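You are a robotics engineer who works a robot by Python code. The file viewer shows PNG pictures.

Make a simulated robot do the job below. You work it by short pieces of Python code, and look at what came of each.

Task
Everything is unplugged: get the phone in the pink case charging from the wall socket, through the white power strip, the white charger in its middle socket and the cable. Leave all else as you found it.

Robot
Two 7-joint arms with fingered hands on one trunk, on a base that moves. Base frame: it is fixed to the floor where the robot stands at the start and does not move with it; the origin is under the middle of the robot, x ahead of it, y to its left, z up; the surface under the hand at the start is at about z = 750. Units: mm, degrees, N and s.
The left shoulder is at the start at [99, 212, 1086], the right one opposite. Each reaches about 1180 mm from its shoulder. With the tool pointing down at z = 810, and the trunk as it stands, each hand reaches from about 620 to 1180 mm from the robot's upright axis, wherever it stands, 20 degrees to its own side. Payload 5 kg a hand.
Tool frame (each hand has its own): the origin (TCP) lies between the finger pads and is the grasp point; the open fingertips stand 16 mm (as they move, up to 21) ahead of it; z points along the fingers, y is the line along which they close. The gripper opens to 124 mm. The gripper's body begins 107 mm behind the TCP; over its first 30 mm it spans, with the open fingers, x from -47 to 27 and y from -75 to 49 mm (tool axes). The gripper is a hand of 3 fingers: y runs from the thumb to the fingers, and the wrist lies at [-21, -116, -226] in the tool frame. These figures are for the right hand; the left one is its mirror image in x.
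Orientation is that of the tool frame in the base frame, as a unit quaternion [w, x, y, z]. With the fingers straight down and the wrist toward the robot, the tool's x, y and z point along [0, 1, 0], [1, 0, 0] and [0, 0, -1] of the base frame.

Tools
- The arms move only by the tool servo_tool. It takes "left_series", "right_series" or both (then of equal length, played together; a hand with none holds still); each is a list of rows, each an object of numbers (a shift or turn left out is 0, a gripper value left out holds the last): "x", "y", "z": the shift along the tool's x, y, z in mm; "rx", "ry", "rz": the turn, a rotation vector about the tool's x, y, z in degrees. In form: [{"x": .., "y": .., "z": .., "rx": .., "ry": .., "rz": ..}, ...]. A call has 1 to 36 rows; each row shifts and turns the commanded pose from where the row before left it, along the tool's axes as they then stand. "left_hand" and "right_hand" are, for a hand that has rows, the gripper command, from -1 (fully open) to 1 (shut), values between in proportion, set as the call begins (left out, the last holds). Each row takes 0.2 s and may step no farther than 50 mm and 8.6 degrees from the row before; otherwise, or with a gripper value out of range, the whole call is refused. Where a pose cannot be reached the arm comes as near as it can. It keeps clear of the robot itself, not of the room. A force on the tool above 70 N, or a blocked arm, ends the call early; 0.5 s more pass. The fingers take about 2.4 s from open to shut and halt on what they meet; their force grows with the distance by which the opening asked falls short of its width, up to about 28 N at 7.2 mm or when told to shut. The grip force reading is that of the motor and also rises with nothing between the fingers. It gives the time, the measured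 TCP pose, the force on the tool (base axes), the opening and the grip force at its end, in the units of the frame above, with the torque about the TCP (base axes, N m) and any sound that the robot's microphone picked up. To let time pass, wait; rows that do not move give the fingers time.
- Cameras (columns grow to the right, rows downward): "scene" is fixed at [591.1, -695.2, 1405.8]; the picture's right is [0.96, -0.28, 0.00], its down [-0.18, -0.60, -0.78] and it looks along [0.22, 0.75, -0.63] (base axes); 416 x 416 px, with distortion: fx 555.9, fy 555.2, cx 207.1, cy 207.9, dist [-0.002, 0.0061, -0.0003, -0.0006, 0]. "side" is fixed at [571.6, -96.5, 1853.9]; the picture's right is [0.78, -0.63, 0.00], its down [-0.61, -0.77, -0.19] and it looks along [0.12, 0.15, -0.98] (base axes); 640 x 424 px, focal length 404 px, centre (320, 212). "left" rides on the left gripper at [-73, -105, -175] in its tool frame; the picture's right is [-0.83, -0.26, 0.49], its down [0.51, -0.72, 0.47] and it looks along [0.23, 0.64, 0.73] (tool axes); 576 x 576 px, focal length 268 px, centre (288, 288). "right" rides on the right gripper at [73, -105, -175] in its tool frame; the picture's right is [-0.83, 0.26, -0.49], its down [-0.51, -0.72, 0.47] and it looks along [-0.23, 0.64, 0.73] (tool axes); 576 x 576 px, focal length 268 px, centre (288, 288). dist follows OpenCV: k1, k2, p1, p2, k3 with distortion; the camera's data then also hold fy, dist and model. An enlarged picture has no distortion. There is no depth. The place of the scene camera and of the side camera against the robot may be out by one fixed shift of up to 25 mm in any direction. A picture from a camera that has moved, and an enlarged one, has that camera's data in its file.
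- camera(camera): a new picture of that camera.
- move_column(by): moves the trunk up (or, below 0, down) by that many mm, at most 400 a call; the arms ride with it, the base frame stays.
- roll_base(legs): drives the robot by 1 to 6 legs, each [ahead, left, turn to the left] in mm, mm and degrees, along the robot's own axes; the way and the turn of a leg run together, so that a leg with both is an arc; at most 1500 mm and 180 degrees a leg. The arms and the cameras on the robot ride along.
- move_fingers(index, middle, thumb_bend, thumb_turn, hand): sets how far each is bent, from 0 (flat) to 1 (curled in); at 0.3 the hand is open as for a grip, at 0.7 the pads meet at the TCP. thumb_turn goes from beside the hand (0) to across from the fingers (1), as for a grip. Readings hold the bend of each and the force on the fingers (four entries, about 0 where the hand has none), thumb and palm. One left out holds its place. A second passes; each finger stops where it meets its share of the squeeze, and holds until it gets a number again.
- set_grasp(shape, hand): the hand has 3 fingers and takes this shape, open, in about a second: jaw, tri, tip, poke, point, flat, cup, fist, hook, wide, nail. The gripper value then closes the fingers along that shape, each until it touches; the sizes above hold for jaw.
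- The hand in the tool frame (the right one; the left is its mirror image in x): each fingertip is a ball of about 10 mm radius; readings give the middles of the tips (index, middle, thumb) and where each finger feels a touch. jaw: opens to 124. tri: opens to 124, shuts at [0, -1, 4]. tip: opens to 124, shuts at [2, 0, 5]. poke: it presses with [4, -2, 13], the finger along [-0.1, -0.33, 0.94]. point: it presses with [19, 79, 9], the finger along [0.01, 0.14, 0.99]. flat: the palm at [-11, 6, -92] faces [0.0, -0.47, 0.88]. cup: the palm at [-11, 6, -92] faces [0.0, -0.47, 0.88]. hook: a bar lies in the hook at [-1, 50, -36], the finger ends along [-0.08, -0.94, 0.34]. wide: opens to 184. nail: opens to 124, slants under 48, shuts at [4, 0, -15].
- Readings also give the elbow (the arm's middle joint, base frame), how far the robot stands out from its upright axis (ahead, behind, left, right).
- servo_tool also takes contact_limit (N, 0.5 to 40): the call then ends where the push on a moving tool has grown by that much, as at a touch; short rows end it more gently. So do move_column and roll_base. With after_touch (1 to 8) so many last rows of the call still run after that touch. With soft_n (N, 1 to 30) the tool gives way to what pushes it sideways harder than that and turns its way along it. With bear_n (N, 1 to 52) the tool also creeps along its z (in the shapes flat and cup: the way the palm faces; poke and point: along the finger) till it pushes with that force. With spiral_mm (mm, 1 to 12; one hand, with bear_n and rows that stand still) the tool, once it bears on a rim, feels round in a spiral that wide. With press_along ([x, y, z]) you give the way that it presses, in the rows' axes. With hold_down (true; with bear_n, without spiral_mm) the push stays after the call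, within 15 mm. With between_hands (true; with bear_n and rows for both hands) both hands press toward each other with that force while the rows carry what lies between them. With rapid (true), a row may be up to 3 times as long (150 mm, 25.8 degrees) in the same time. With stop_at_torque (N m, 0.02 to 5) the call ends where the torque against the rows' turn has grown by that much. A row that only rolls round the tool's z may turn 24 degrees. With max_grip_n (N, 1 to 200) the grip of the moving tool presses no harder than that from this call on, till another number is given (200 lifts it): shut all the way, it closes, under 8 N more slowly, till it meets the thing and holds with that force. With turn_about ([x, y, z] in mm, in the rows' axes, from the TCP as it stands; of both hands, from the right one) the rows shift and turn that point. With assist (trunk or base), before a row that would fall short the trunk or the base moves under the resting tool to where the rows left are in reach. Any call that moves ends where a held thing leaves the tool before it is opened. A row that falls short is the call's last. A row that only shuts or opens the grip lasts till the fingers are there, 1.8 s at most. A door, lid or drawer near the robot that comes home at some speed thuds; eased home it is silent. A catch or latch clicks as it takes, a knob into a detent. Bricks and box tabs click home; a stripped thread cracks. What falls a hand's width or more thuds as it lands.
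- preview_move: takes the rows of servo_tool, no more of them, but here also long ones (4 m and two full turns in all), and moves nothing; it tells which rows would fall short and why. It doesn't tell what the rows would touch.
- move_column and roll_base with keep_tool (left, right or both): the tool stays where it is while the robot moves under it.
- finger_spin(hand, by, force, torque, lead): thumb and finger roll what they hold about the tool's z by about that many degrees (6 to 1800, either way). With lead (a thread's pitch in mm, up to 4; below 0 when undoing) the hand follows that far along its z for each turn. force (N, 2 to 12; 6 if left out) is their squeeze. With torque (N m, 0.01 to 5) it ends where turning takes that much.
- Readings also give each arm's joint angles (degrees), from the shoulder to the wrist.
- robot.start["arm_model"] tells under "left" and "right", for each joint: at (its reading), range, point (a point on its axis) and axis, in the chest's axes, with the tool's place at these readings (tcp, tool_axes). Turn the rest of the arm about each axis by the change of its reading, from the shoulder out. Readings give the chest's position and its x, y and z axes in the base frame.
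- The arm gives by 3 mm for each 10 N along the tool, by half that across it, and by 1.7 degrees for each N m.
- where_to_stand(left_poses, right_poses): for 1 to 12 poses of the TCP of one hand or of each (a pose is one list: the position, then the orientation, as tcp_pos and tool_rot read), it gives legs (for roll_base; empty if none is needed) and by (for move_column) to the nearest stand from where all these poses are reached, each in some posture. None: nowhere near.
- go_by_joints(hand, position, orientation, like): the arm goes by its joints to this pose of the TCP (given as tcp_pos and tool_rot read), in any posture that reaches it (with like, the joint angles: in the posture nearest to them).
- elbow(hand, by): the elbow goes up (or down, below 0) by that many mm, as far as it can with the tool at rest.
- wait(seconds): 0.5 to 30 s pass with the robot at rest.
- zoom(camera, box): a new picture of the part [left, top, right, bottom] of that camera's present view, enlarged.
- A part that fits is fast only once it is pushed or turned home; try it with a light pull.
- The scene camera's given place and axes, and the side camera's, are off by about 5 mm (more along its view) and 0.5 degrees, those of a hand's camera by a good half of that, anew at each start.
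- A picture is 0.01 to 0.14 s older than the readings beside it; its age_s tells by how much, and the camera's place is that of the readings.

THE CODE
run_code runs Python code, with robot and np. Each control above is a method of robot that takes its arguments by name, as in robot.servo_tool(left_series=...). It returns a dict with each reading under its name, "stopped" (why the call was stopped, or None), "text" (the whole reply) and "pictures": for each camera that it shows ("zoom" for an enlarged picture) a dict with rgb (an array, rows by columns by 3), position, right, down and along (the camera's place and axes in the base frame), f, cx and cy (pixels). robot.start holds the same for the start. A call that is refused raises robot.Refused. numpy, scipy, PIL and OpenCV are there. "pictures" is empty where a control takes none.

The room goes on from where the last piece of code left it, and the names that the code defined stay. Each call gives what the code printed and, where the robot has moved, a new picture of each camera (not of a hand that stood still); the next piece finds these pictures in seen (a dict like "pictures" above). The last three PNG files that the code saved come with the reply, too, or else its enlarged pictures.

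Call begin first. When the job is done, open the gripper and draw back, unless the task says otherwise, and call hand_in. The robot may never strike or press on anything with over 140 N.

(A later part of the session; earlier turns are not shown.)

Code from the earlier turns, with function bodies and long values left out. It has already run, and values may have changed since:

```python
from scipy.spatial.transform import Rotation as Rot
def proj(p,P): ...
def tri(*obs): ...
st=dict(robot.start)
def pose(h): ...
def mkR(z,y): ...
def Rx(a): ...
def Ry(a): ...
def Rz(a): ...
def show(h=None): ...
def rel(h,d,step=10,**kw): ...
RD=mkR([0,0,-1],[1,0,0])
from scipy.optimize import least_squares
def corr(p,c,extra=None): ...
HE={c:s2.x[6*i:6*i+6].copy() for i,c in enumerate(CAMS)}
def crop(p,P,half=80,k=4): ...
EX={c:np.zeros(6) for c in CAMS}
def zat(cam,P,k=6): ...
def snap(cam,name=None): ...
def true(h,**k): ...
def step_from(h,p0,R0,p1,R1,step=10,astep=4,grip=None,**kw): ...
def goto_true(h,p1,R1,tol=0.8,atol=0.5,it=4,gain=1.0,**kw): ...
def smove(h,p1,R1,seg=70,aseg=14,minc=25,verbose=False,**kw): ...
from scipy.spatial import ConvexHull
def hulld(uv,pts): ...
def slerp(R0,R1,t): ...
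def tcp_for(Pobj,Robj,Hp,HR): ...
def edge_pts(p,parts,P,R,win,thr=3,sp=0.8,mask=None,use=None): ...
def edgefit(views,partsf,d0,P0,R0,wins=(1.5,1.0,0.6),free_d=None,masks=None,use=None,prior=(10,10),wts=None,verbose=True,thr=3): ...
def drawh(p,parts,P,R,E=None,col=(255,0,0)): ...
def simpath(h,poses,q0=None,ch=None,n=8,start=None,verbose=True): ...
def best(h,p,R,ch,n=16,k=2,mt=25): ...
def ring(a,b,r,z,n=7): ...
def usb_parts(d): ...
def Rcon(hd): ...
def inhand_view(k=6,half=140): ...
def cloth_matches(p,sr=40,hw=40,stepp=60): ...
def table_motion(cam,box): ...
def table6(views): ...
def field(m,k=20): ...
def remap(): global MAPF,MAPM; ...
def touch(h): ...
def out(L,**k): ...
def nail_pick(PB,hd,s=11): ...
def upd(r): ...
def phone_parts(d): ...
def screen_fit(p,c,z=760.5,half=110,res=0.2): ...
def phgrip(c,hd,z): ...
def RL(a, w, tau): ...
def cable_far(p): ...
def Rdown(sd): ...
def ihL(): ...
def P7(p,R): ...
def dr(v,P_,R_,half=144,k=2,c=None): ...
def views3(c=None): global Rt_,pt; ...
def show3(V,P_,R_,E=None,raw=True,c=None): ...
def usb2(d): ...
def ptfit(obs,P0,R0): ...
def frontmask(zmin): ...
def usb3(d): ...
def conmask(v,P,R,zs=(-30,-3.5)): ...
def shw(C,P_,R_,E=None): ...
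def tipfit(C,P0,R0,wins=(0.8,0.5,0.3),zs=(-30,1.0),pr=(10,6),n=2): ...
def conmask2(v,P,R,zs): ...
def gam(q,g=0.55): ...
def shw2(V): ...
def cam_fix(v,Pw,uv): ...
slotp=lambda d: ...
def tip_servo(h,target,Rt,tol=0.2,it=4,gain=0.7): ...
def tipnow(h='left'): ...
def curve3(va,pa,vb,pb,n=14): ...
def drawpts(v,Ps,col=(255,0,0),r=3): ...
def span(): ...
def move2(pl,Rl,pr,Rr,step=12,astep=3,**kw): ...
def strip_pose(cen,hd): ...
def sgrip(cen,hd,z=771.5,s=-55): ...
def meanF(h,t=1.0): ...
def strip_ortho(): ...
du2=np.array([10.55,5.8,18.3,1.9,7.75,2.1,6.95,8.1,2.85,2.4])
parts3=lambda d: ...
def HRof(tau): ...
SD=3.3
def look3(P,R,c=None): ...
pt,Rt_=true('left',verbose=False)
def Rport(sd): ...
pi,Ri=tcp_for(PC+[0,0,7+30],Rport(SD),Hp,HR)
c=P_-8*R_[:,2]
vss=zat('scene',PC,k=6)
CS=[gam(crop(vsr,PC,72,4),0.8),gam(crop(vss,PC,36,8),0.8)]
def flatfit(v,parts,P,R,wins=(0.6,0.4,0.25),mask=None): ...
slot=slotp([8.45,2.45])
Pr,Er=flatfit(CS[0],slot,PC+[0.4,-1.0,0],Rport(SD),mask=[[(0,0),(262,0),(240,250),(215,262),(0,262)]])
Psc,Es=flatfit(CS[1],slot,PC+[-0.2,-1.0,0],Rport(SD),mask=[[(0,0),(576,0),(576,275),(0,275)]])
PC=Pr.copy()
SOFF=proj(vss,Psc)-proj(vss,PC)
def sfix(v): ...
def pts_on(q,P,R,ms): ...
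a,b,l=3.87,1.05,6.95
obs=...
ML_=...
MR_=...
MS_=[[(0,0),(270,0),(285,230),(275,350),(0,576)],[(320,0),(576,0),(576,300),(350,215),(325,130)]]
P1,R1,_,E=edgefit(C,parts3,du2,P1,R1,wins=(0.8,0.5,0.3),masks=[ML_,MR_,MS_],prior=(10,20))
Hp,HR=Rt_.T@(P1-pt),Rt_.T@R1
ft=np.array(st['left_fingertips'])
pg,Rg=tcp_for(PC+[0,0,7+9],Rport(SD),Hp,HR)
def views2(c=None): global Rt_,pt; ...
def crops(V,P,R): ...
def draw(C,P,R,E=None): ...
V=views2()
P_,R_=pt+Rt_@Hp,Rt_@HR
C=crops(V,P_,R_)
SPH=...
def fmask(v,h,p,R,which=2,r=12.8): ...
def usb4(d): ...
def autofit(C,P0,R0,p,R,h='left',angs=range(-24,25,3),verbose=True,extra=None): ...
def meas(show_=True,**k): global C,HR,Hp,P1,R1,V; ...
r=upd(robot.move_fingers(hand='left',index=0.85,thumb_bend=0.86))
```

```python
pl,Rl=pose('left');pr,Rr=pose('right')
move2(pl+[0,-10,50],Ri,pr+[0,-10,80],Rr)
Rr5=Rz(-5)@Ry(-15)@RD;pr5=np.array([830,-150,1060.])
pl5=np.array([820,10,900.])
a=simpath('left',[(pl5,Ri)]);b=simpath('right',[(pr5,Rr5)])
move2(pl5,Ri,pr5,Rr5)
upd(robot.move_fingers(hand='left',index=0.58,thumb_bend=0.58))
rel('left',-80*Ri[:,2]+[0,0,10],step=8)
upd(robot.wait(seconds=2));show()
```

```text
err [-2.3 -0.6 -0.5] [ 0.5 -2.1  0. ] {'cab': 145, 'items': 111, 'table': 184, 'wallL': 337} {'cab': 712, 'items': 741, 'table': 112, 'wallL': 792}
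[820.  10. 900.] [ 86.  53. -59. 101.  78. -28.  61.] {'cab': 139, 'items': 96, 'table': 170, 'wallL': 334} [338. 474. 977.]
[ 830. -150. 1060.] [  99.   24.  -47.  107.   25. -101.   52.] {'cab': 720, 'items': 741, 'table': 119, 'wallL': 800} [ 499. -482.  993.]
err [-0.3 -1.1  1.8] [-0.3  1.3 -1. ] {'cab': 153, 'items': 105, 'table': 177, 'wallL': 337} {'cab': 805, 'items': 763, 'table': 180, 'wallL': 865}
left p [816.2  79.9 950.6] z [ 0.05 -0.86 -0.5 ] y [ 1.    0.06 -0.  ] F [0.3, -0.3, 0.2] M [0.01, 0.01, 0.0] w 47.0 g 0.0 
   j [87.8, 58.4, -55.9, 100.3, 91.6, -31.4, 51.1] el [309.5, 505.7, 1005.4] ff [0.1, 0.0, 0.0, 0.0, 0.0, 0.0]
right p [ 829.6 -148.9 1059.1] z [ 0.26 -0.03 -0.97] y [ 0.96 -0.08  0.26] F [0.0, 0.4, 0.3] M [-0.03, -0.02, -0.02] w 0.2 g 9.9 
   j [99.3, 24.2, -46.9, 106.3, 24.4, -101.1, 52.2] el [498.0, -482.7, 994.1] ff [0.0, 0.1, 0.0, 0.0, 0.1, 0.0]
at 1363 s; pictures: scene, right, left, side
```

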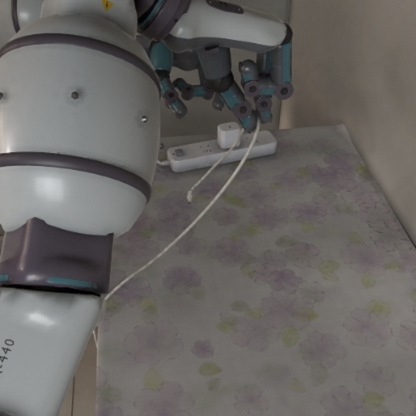

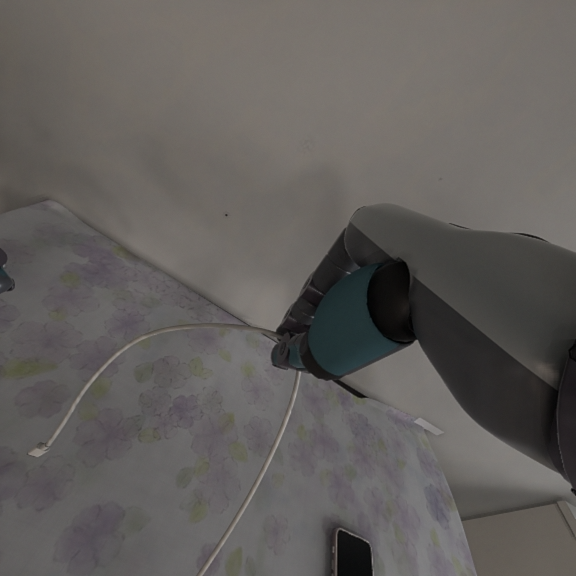

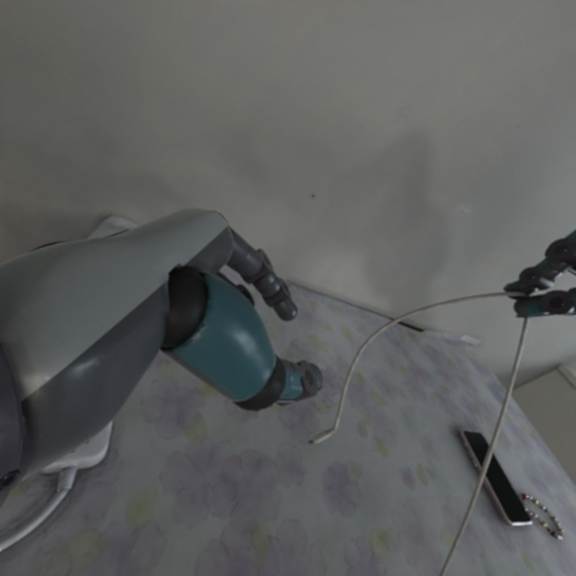

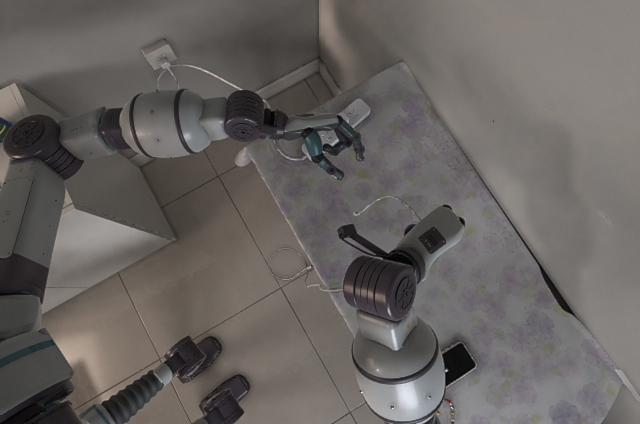

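```python
true('left');true('right')
vl=corr(snap('left'),HE['left'],EX['left']);vr=corr(snap('right'),HE['right'],EX['right']);sv=corr(snap('side'),HE['side'],EX['side'])
PA,e=tri((vl,322,437),(sv,357,212),(vr,39,450));print(PA,e)
V=[zat('left',PA,k=6),zat('right',PA,k=6),zat('side',PA,k=6)]
C=[gam(q,0.9) for q in(crop(V[0],PA,144,2),crop(V[1],PA,144,2),crop(V[2],PA,48,6))]
out(C,ncol=3)
```

```text
locate left 124 med 0.078 corr [ 0.46 -0.17  0.14  0.12 -0.01  0.01]
locate right 155 med 0.063 corr [ 0.81 -0.85  1.34  0.14  0.04 -0.01]
[779.4  -13.39 847.17] [2.2  3.99 1.81]
at 1363 s; pictures: v102.png
```

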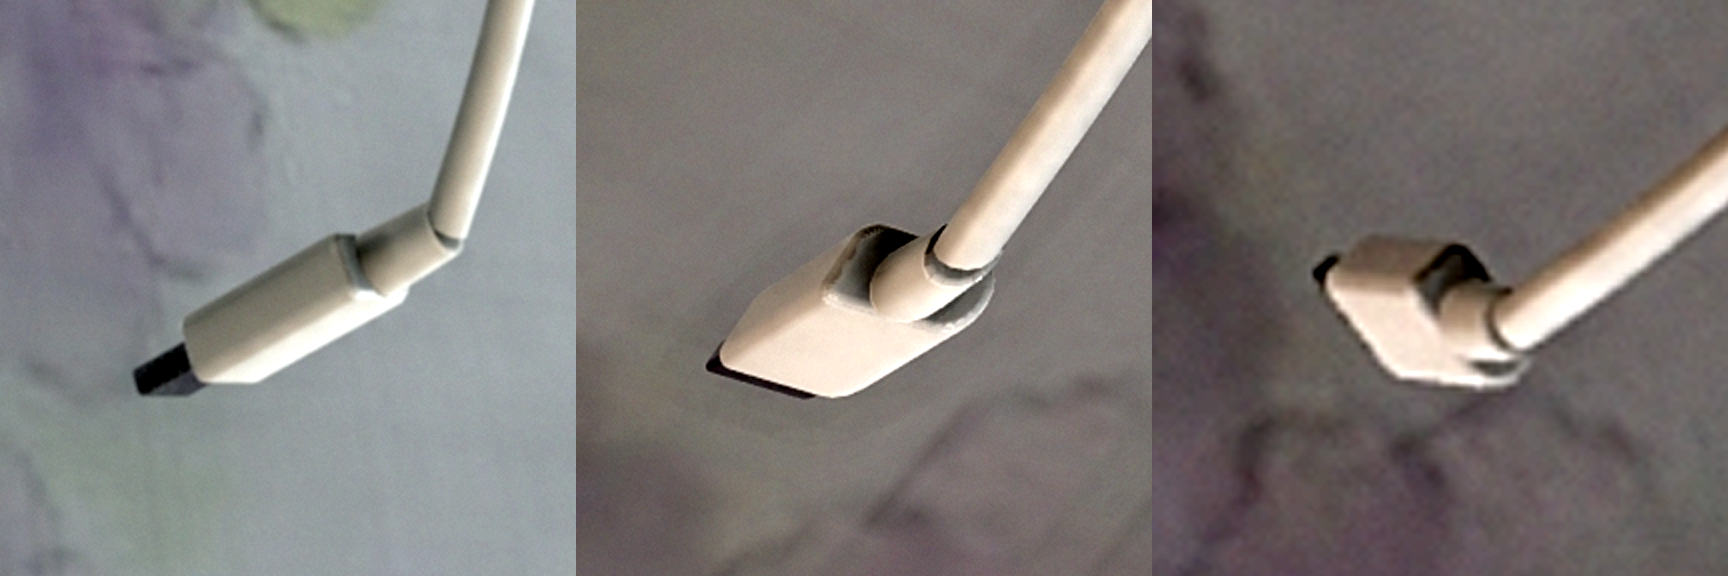

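```python
def fit_hang(C,Npx,Tpx,yn):
    N,e1=tri(*[(C[i],*uv) for i,uv in Npx]);T,e2=tri(*[(C[i],*uv) for i,uv in Tpx]);print(N,e1,T,e2,np.linalg.norm(N-T))
    ax=(T-N)/np.linalg.norm(T-N);yn=np.array(yn,float);yn-=ax*(yn@ax)
    R=mkR(ax,yn/np.linalg.norm(yn));P=N+26.4*ax
    P,R,d,E=edgefit(C,parts3,du2,P,R,wins=(1.5,1.0,0.6,0.4,0.3),prior=(10,30))
    out([drawh(q,parts3(du2),P,R,E[i]) for i,q in enumerate(C)],ncol=3);print(P,R);return P,R
PA,RA=fit_hang(C,[(0,(447,230)),(1,(968-576,255)),(2,(1513-1152,325))],[(0,(165,383)),(1,(765-576,373))],[0.98,0.17,0])
HRn=HRof(45);PIN=np.array([-8.5,1.0,4.3]);Hpn=PIN+12*HRn[:,2]
pg,Rg=tcp_for(PA,RA,Hpn,HRn);print(Rg[:,2])
pi,Ri=tcp_for(PC+[0,0,30],Rport(SD),Hpn,HRn)
simpath('left',[(pg-80*Rg[:,2],Rg),(pg,Rg),(pi,Ri)])
xt=np.array([0,0.6,0.8]);zt=np.array([0.707,0.566,-0.424]);Rv=mkR(zt,np.cross(zt,xt));pv=np.array([918,15,845.])
simpath('right',[((pose('right')[0]+pv)/2,slerp(pose('right')[1],Rv,.5)),(pv,Rv)])
```

```text
[778.79 -19.96 862.73] [0.09 0.19 0.18] [776.88  -8.81 831.38] [0.09 0.09] 33.330760175726496
edgefit n [88, 53, 37] med 0.035 dP [ 0.21  0.28 -0.1 ] dR [-0.27  2.12 -6.19]
[777.48 -10.85 837.8 ] [[-0.05  1.   -0.06]
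 [ 0.94  0.06  0.34]
 [ 0.34 -0.04 -0.94]]
[-0.01 -0.43 -0.9 ]
[777.  29. 922.] [102.  52. -67. 110.  60. -63.  70.] {'cab': 171, 'items': 81, 'table': 234, 'wallL': 310} [ 379.  470. 1050.]
[777.  -5. 849.] [ 97.  49. -70. 109.  52. -60.  74.] {'cab': 210, 'items': 144, 'table': 221, 'wallL': 339} [ 388.  450. 1014.]
[917. 220. 861.] [ 93.  53. -59.  74. 101. -42.  21.] {'cab': 185, 'items': 111, 'table': 202, 'wallL': 325} [ 356.  475. 1009.]
[874. -67. 952.] [ 82.  20. -46. 106.   3. -75.  76.] {'cab': 738, 'items': 745, 'table': 90, 'wallL': 830} [ 439. -452.  867.]
[918.  15. 845.] [ 66.   7. -42.  89. -34. -44. 110.] {'cab': 660, 'items': 705, 'table': 10, 'wallL': 780} [ 359. -348.  762.]
at 1363 s; pictures: v103.png
```

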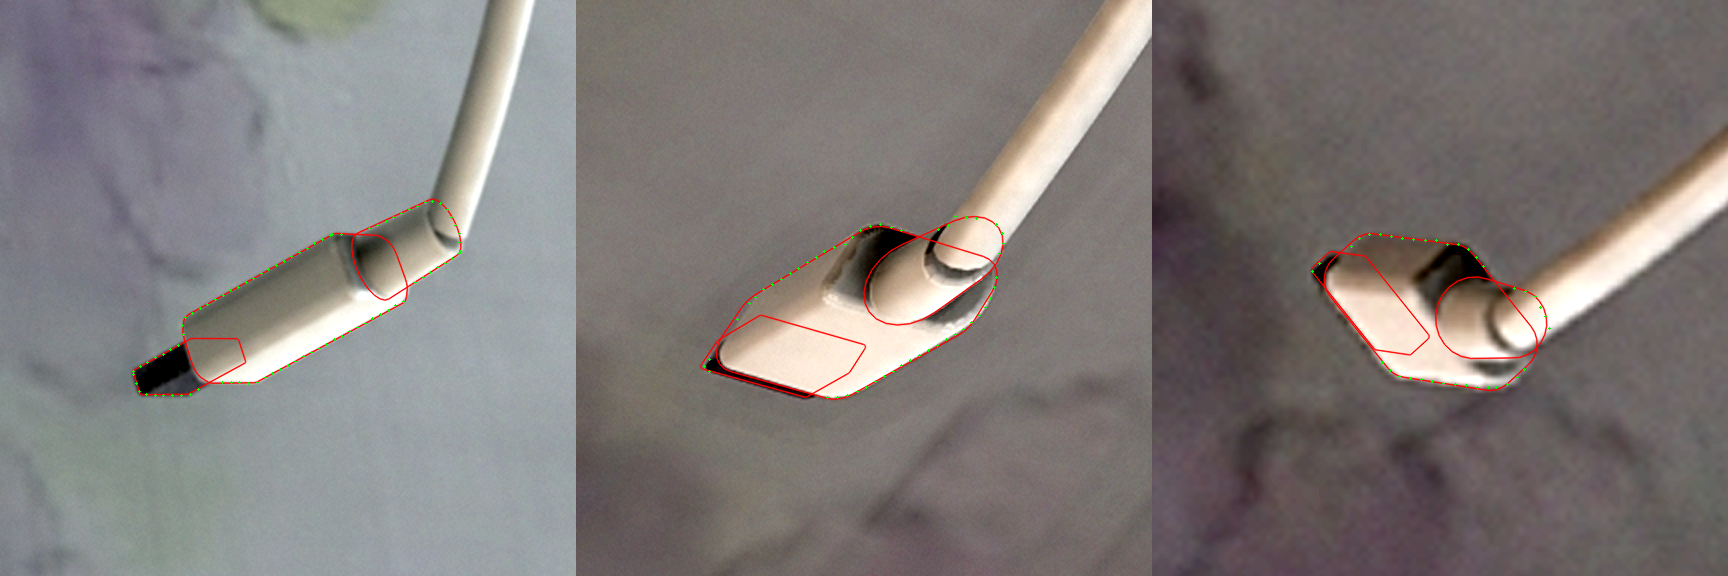

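```python
upd(robot.servo_tool(left_series=[{}],max_grip_n=13))
upd(robot.move_fingers(hand='left',index=0.63,thumb_bend=0.645,thumb_turn=0.955));print(st['left_fingertips'])
smove('left',pg-75*Rg[:,2],Rg)
pt,Rt_=goto_true('left',pg-25*Rg[:,2],Rg,tol=0.8,it=2,step=6)
pt,Rt_=goto_true('left',pg,Rg,tol=0.5,it=3,gain=0.8,step=3)
upd(robot.move_fingers(hand='left',index=0.675,thumb_bend=0.68));print(st['left_fingertips'])
pt,Rt_=true('left',verbose=False);C=look3(PA,RA)
print('tips in connector frame',(pt+np.array(st['left_fingertips'])@Rt_.T-PA)@RA)
```

```text
[[-8.3, 19.7, 4.9], [13.5, -13.9, -59.2], [-6.7, -21.0, 4.7]]
  left err [ -0.94 -18.23 -45.52] 0.27
  left err [-0.66 -0.38 -0.34] 0.38
  left err [-0.46  0.89 -0.07] 0.36
  left err [ -0.61  -9.77 -22.69] 0.36
  left err [-0.15 -0.78  0.21] 0.25
  left err [-0.24  0.04  0.17] 0.24
[[-8.1, 13.9, 5.5], [13.5, -13.9, -59.2], [-7.6, -14.0, 5.5]]
tips in connector frame [[ -0.73  13.1  -10.76]
 [ 60.43 -14.72 -40.96]
 [ -0.36 -14.8  -10.37]]
at 1375 s; pictures: scene, left, side, v104.png
```

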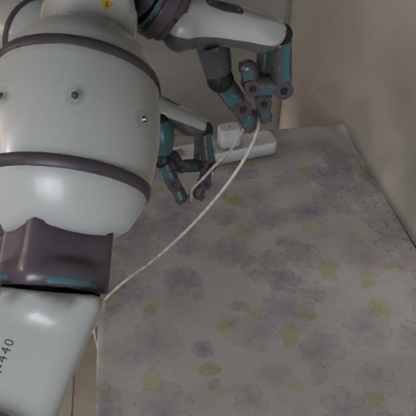

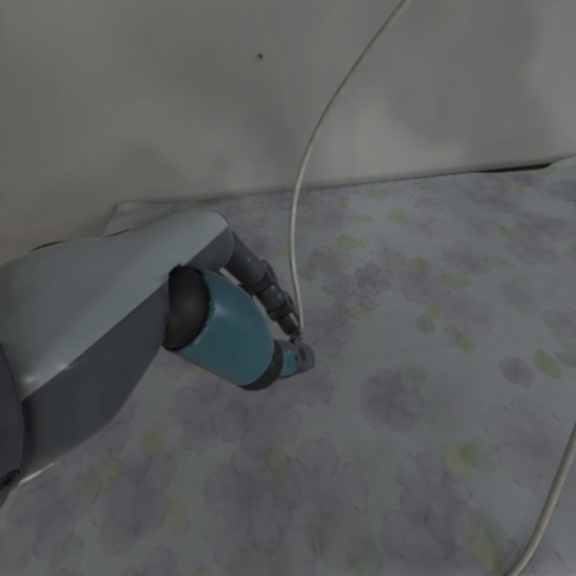

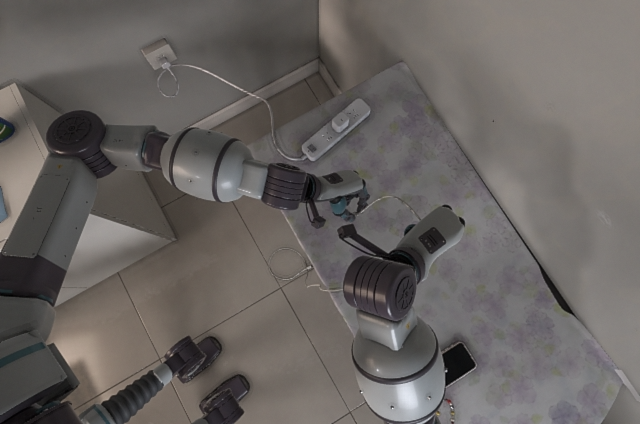

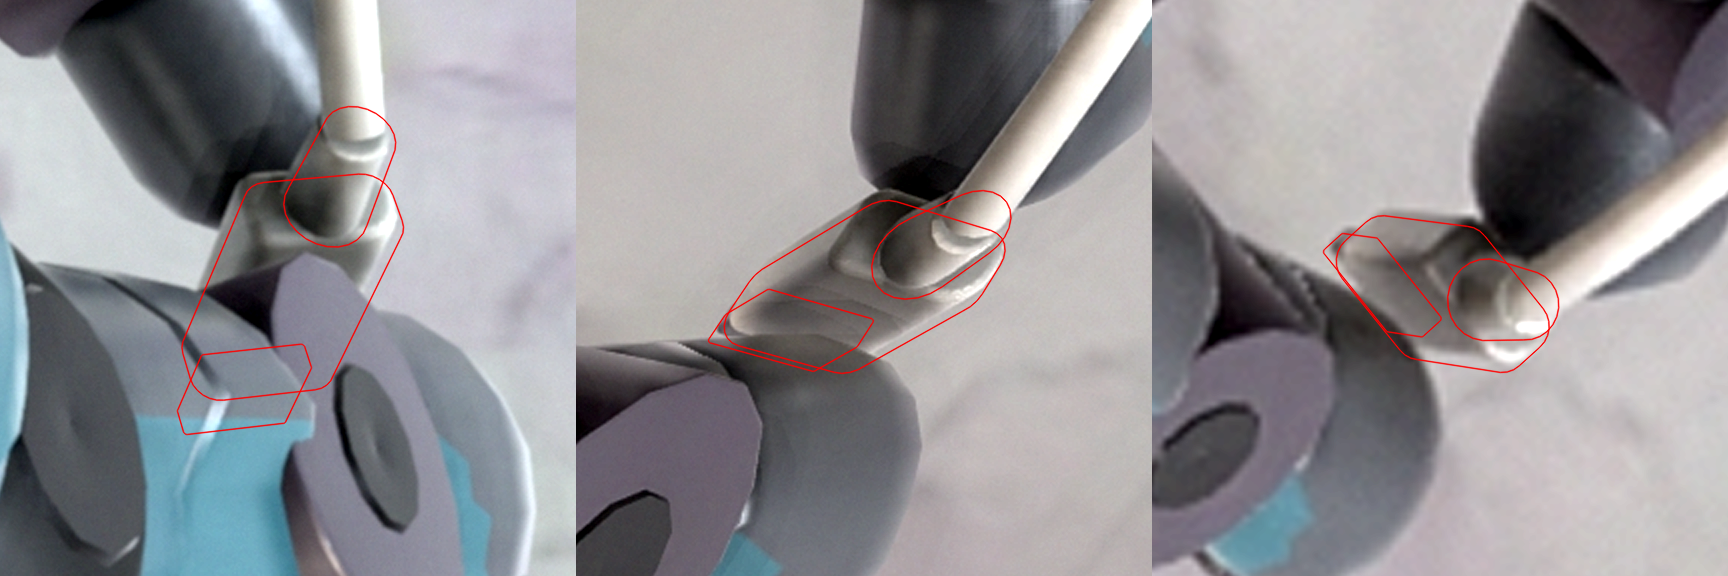

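```python
r=upd(robot.move_fingers(hand='left',index=0.85,thumb_bend=0.725));print(st['left_bend'],st['left_fingertips'],touch('left'),st['left_finger forces'],st['left_gripper_force'],r['stopped'])
upd(robot.wait(seconds=1));print(st['left_bend'],st['left_fingertips'],touch('left'),st['left_finger forces'],st['left_gripper_force'])
pt,Rt_=true('left',verbose=False);C=look3(PA,RA)
print('tips in connector frame',(pt+np.array(st['left_fingertips'])@Rt_.T-PA)@RA)
def Robs(pitch,roll): return Rx(pitch)@Ry(-roll)@RD
for pitch,roll,z in((50,35,860),(45,30,850),(50,40,865)):
    Rv=Robs(pitch,roll);pv=np.array([918,15,z]);print(Rv[:,0],pv+Rv@[73,-105,-175])
    simpath('right',[((pose('right')[0]+pv)/2,slerp(pose('right')[1],Rv,.5)),(pv,Rv)]);best('right',pv,Rv,None,k=2,mt=50)
```

```text
[0.7, 0.95, 0.71, 0.99] [[-11.4, 11.7, 3.5], [13.5, -13.9, -59.2], [-8.8, -9.4, 2.6]] ['left_touch: [[-9.6, 4.7, 4.0], -, [-10.1, -1.3, 4.1]]'] [10.0, 0.0, 0.0, 0.1, 10.0, 0.0] 10.1 None
[0.69, 0.95, 0.71, 0.98] [[-11.5, 12.8, 3.6], [13.5, -13.9, -59.2], [-9.4, -8.2, 3.0]] ['left_touch: [[-10.5, 6.2, 3.8], -, [-9.5, 0.1, 3.8]]'] [10.5, 0.0, 0.0, 0.0, 10.5, 0.0] 10.4
tips in connector frame [[ -1.76  12.02 -14.5 ]
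 [ 60.44 -14.69 -40.95]
 [  0.15  -8.98 -13.4 ]]
[0.   0.64 0.77] [731.61  -1.75 969.35]
[874. -67. 960.] [ 84.  20. -45. 104.  10. -76.  71.] {'cab': 754, 'items': 757, 'table': 95, 'wallL': 836} [ 447. -452.  880.]
[918  15 860] [ 69.  10. -41.  91. -13. -45.  93.] {'cab': 696, 'items': 738, 'table': 36, 'wallL': 799} [ 380. -370.  783.]
     m 18 [ 111.   24. -102.   91.   -9.  -55.  154.] 120 [ 518. -474. 1054.]
     m 2 [ 136.    9. -140.   91.   -1.  -57. -170.] 119 [ 546. -366. 1233.]
[0.   0.71 0.71] [739.57  -3.42 971.66]
[874. -67. 955.] [ 85.  20. -45. 103.  13. -77.  68.] {'cab': 756, 'items': 759, 'table': 98, 'wallL': 834} [ 452. -452.  887.]
[918  15 850] [ 72.  12. -42.  90.  -4. -47.  85.] {'cab': 712, 'items': 751, 'table': 45, 'wallL': 799} [ 394. -383.  798.]
     m 40 [ 78.  17. -53.  90.  -4. -48.  98.] 62 [ 423. -426.  838.]
     m 39 [ 77.  16. -50.  90.  -4. -47.  95.] 57 [ 416. -417.  829.]
[0.   0.64 0.77] [725.08  10.93 963.71]
[874. -67. 962.] [ 83.  20. -46. 105.   7. -76.  73.] {'cab': 747, 'items': 751, 'table': 95, 'wallL': 832} [ 446. -452.  878.]
[918  15 865] [ 68.   9. -42.  91. -22. -46. 100.] {'cab': 680, 'items': 722, 'table': 32, 'wallL': 787} [ 376. -363.  779.]
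     m 2 [ 136.    8. -140.   91.    0.  -64. -170.] 111 [ 548. -351. 1230.]
at 1377 s; pictures: scene, left, side, v105.png
```

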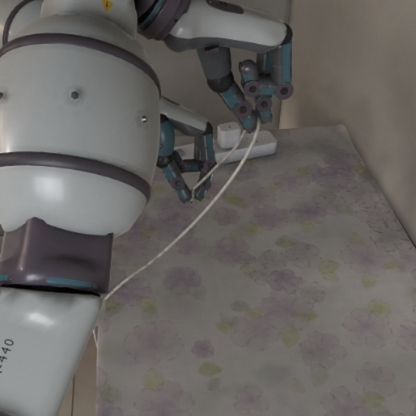

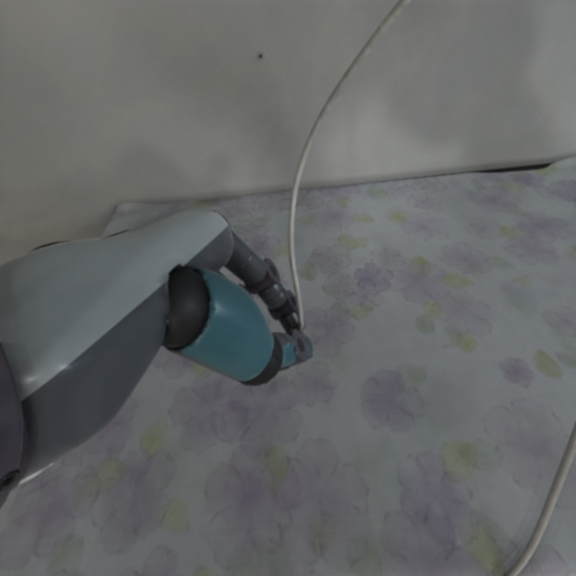

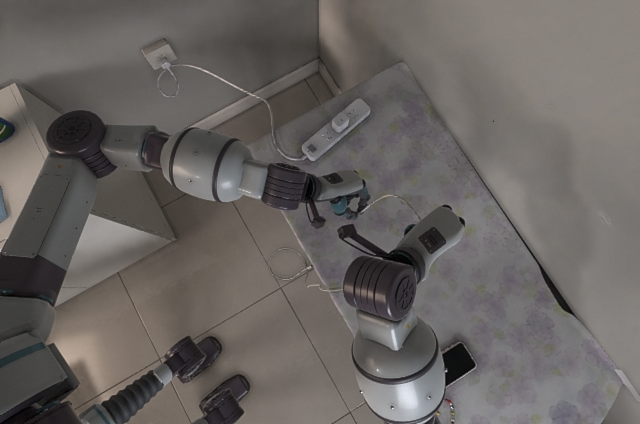

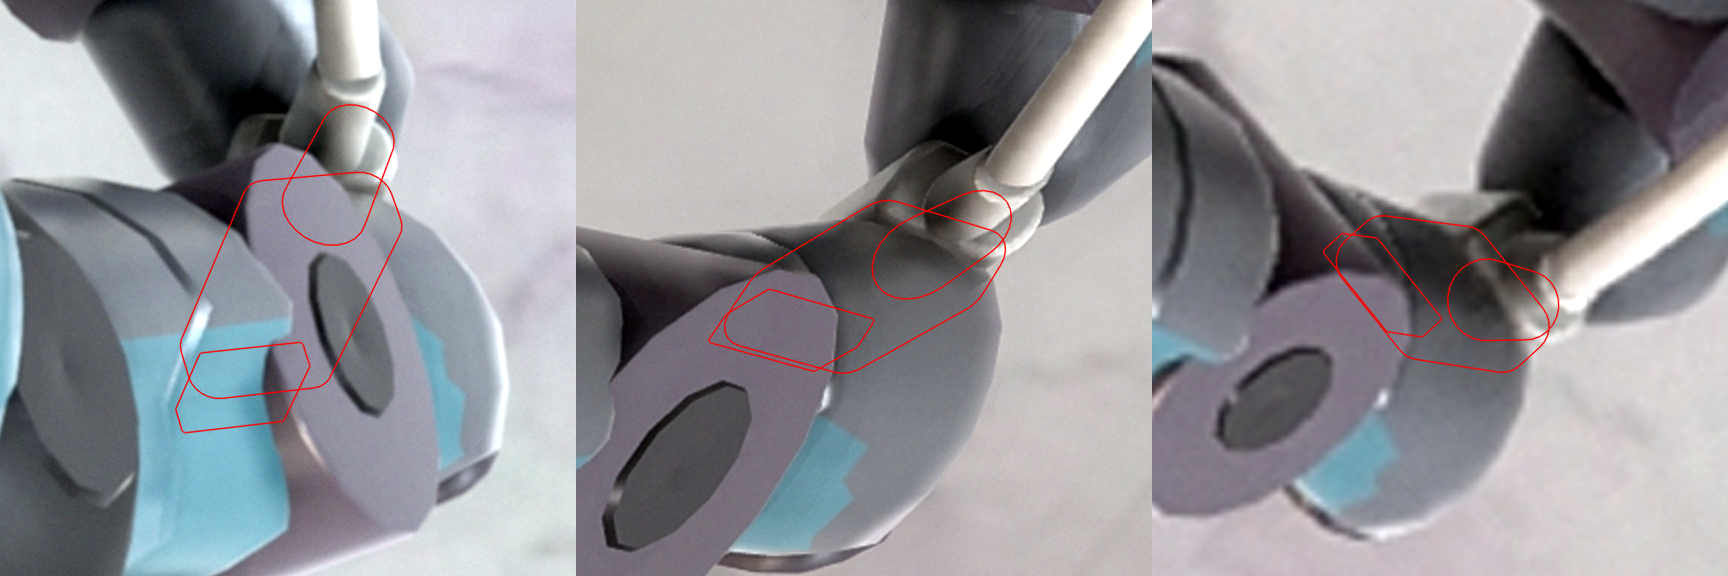

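```python
Hp,HR=np.array([-10.2,2.8,3.7])+12.8*HRn[:,2],HRn.copy()
pi,Ri=tcp_for(PC+[0,0,7+25],Rport(SD),Hp,HR)
Rv=Robs(42,35);pv=np.array([918,22,835.]);print(pv+Rv@[73,-105,-175])
pl,Rl=pose('left');pr,Rr=pose('right')
ml,mr=(pl+pi)/2+[0,0,25],(pr+pv)/2+[0,10,10]
move2(ml,slerp(Rl,Ri,.5),mr,slerp(Rr,Rv,.5));print(touch('left'),st['left_finger forces'])
upd(robot.elbow(hand='right',by=90));print(st['right_elbow'],st['right_joint angles'])
b=simpath('right',[(pv,Rv)])
```

```text
[731.61  20.63 945.62]
err [0.5 2.3 0.7] [-0.8  0.5 -0.3] {'cab': 203, 'items': 116, 'table': 231, 'wallL': 326} {'cab': 737, 'items': 741, 'table': 98, 'wallL': 813}
['left_touch: [[-9.3, 5.6, 4.4], -, [-9.8, -0.6, 4.2]]'] [10.4, 0.1, 0.0, 0.1, 10.3, 0.0]
[483.5, -492.5, 967.3] [96.7, 26.2, -62.9, 103.4, 15.2, -75.6, 83.7]
[918.  22. 835.] [ 81.  18. -61.  90. -14. -51. 108.] {'cab': 685, 'items': 729, 'table': 58, 'wallL': 777} [ 436. -429.  853.]
at 1382 s; pictures: scene, right, left, side
```

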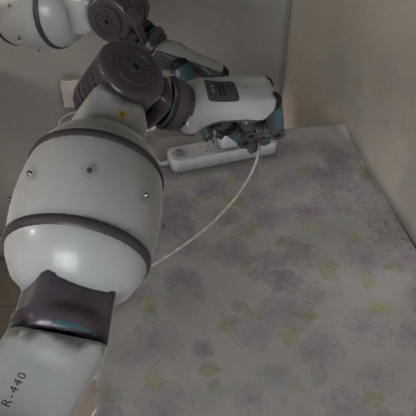

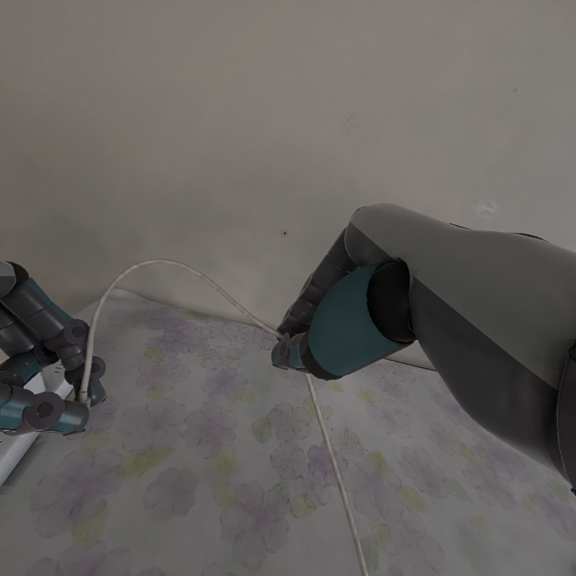

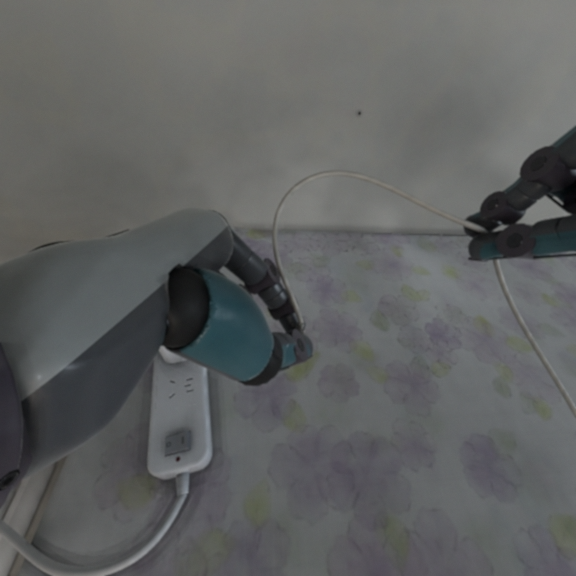

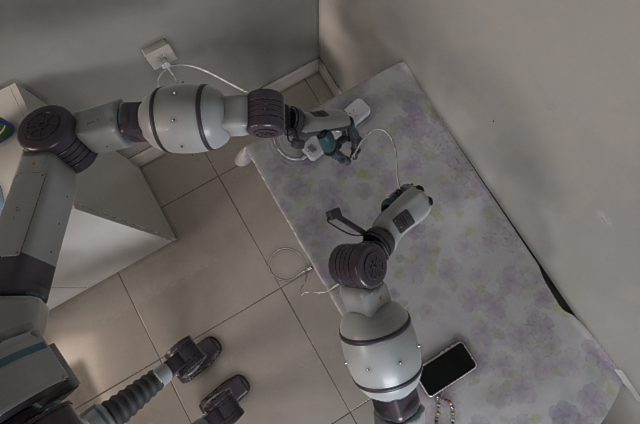

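```python
move2(pi,Ri,pv+[0,-10,0],Rv);print(touch('left'),st['left_finger forces'])
true('right')
V=views2();P_,R_=pt+Rt_@Hp,Rt_@HR
out([drawh(drawh(gam(v,0.8),parts3(du2),P_,R_),slot,PC,Rport(SD),col=(0,255,0)) for v in V],ncol=3)
```

```text
err [-0.9 -0.6 -0.3] [ 2.  -0.2 -0.2] {'cab': 181, 'items': 116, 'table': 203, 'wallL': 335} {'cab': 694, 'items': 738, 'table': 58, 'wallL': 786}
['left_touch: [[-9.9, 6.4, 4.3], -, [-9.7, -0.2, 4.2]]'] [10.4, 0.0, 0.0, 0.1, 10.4, 0.0]
locate right 23 med 0.045 corr [-0.75 -2.56  0.46  0.21  0.13  0.18]
at 1386 s; pictures: scene, right, left, side, v106.png
```

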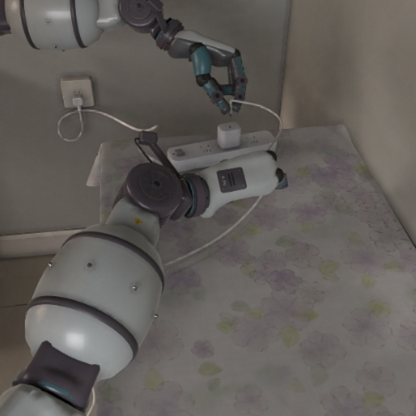

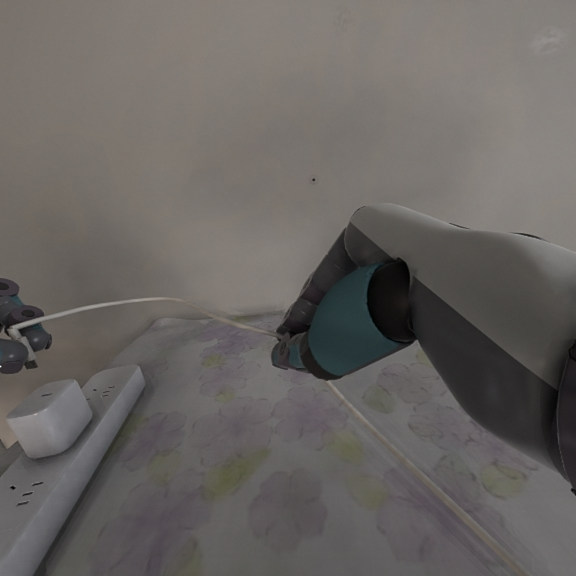

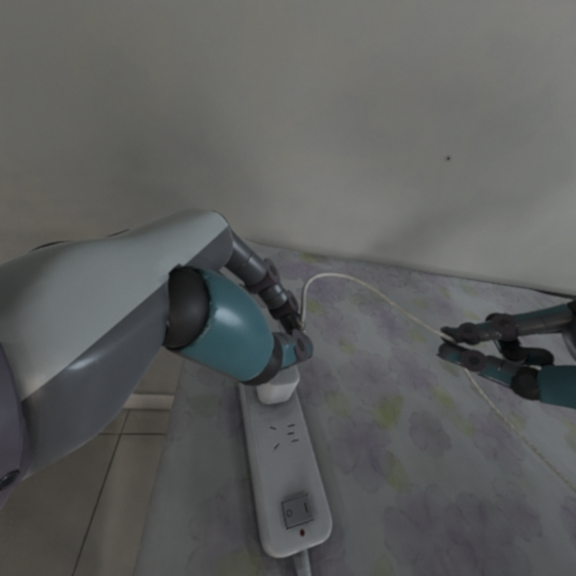

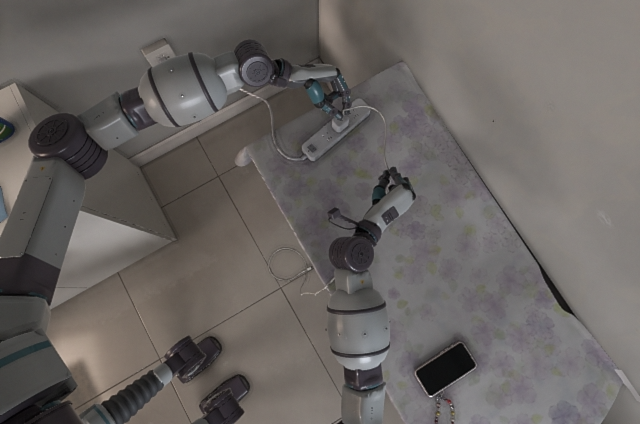

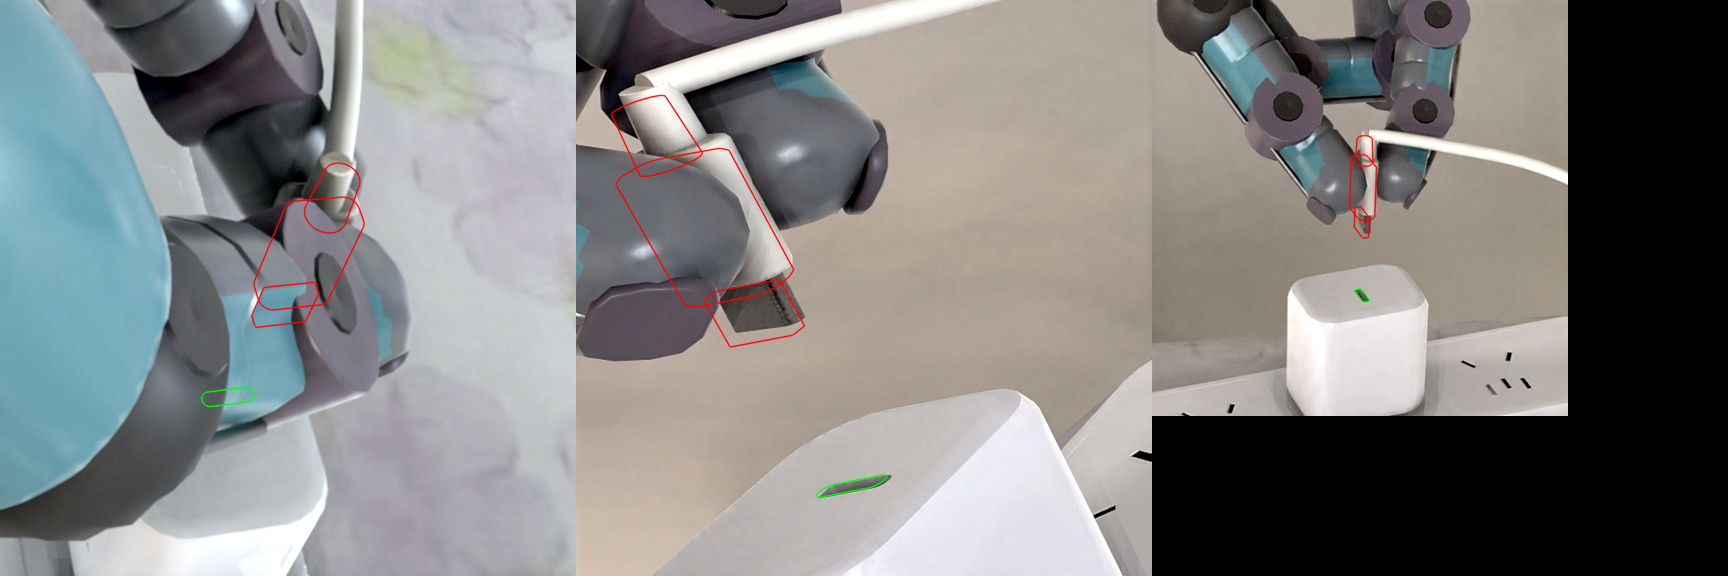

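```python
def shiftfit(v,parts,P,R,wins=(0.6,0.4,0.25),mask=None):
    q=dict(v);tot=np.zeros(2)
    for win in wins:
        E=edge_pts(q,parts,P,R,win,sp=0.4,mask=mask);uv=proj(q,parts[0]@R.T+P)
        s=least_squares(lambda x:hulld(uv+x,E[:,1:]),np.zeros(2),loss='cauchy',f_scale=2)
        q['cx']+=s.x[0];q['cy']+=s.x[1];tot+=s.x
    return q,tot,E
vsr=zat('right',PC,k=6);vss=sfix(zat('scene',PC,k=6))
CS=[gam(crop(vsr,PC,72,4),0.8),gam(crop(vss,PC,36,8),0.8)]
def farmask(v):
    P=np.array([[x,y,0] for x in(-3,3) for y in(2.8,7)])@Rz(SD).T+PC;uv=proj(v,P);return [uv[ConvexHull(uv).vertices]]
q0,t0,E0=shiftfit(CS[0],slot,PC,Rport(SD),mask=farmask(CS[0]));q1,t1,E1=shiftfit(CS[1],slot,PC,Rport(SD),mask=farmask(CS[1]))
print(t0/4,t1/8);ROFF=t0/4;SOFF=SOFF+t1/8
out([drawh(q0,slot,PC,Rport(SD),E0,col=(255,0,0)),drawh(q1,slot,PC,Rport(SD),E1,col=(255,0,0))],ncol=2)
def rfix(v):
    q=dict(v);q['cx']=v['cx']+ROFF[0];q['cy']=v['cy']+ROFF[1];return q
def views2(c=None):
    global pt,Rt_
    pt,Rt_=true('left',verbose=False)
    c=pt+Rt_@Hp if c is None else c
    return [zat('left',c,k=6),rfix(zat('right',c,k=6)),sfix(zat('scene',c,k=6))]
Hp=Hp-1.2*HR[:,2]
meas(angs=range(-9,10,3))
```

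```text
[4.65 0.05] [-0.19 -0.21]
[(77, -3), (75, 0), (66, 3), (65, -6)]
edgefit n [59, 47] med 0.05 dP [ 1.09  1.29 -0.14] dR [ 4.08 -1.01 -5.3 ]
tip [-0.12 -0.77 25.81] rot [ 1.12 -0.82 -5.23] ff 10.4 F [0.5, 0.0, 0.0]
at 1386 s; pictures: v107.png, v108.png
```

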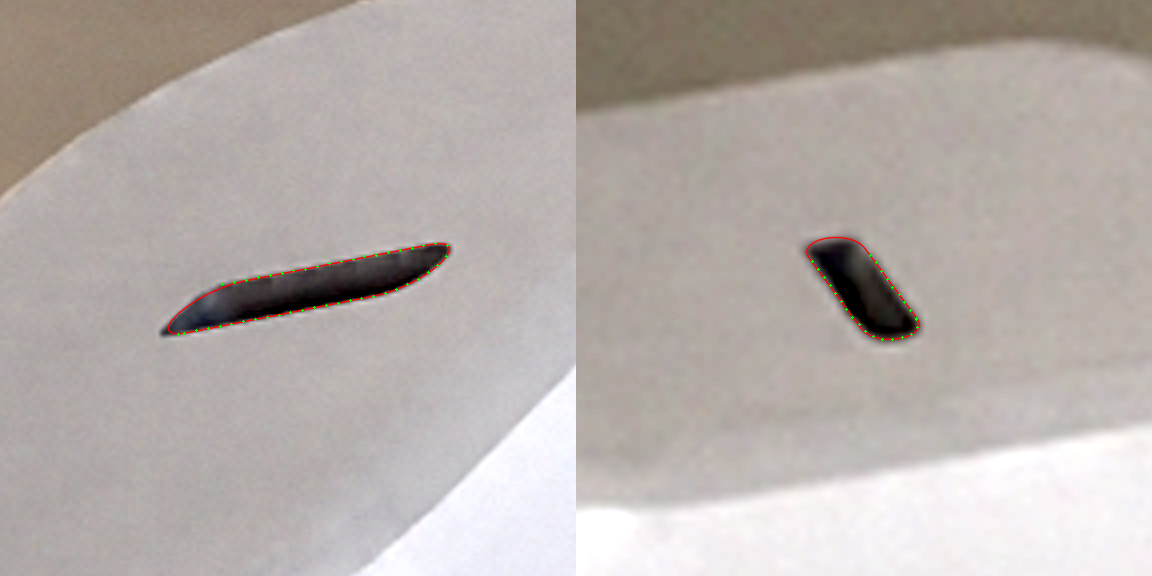

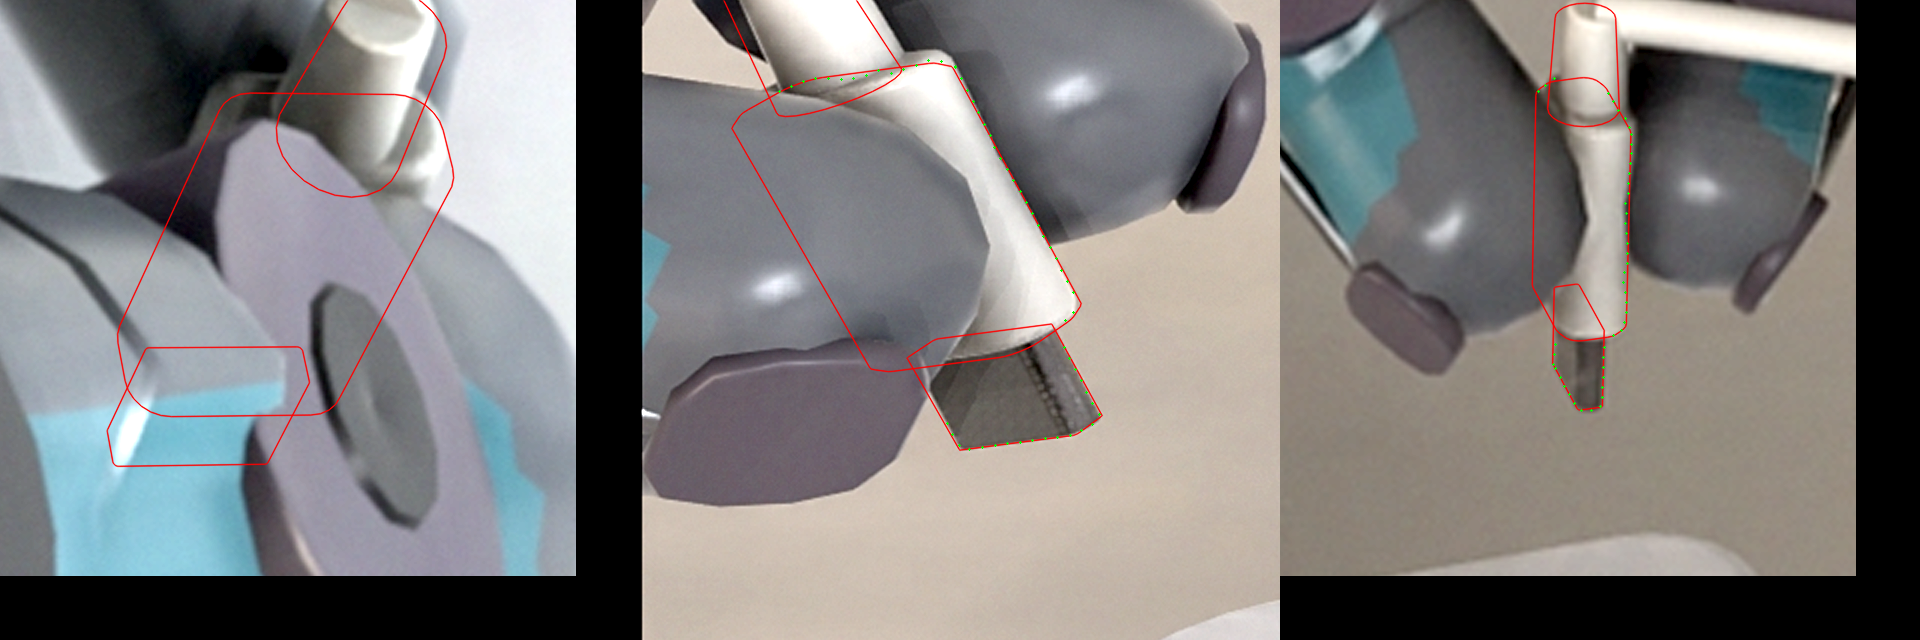

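```python
pg,Rg=tcp_for(PC+[0,0,6.95+4],Rport(SD),Hp,HR)
step_from('left',pt,Rt_,pg,Rg,step=3,astep=1.5)
meas(angs=range(-6,7,2),show_=False)
e=P1+6.95*R1[:,2]-PC
step_from('left',pt,Rt_,pt-e+[0,0,2.6],Rt_,step=1)
meas(angs=range(-4,5,2))
```

```text
[(91, -2), (91, 0), (85, -4), (76, 2)]
edgefit n [58, 48] med 0.05 dP [ 0.05  0.45 -0.54] dR [ 0.4   1.33 -0.77]
tip [ 2.06 -0.6   3.39] rot [-1.41  0.81 -0.71] ff 10.4 F [0.4, 0.5, 0.0]
[(89, -2), (89, 0), (81, 2), (77, -4)]
edgefit n [50, 43] med 0.077 dP [ 0.13  0.4  -0.25] dR [ 2.47  0.19 -0.1 ]
tip [-0.53 -0.84  1.89] rot [-0.97  0.91 -0.76] ff 10.3 F [-0.4, 0.9, -1.1]
at 1396 s; pictures: scene, left, side, v109.png
```

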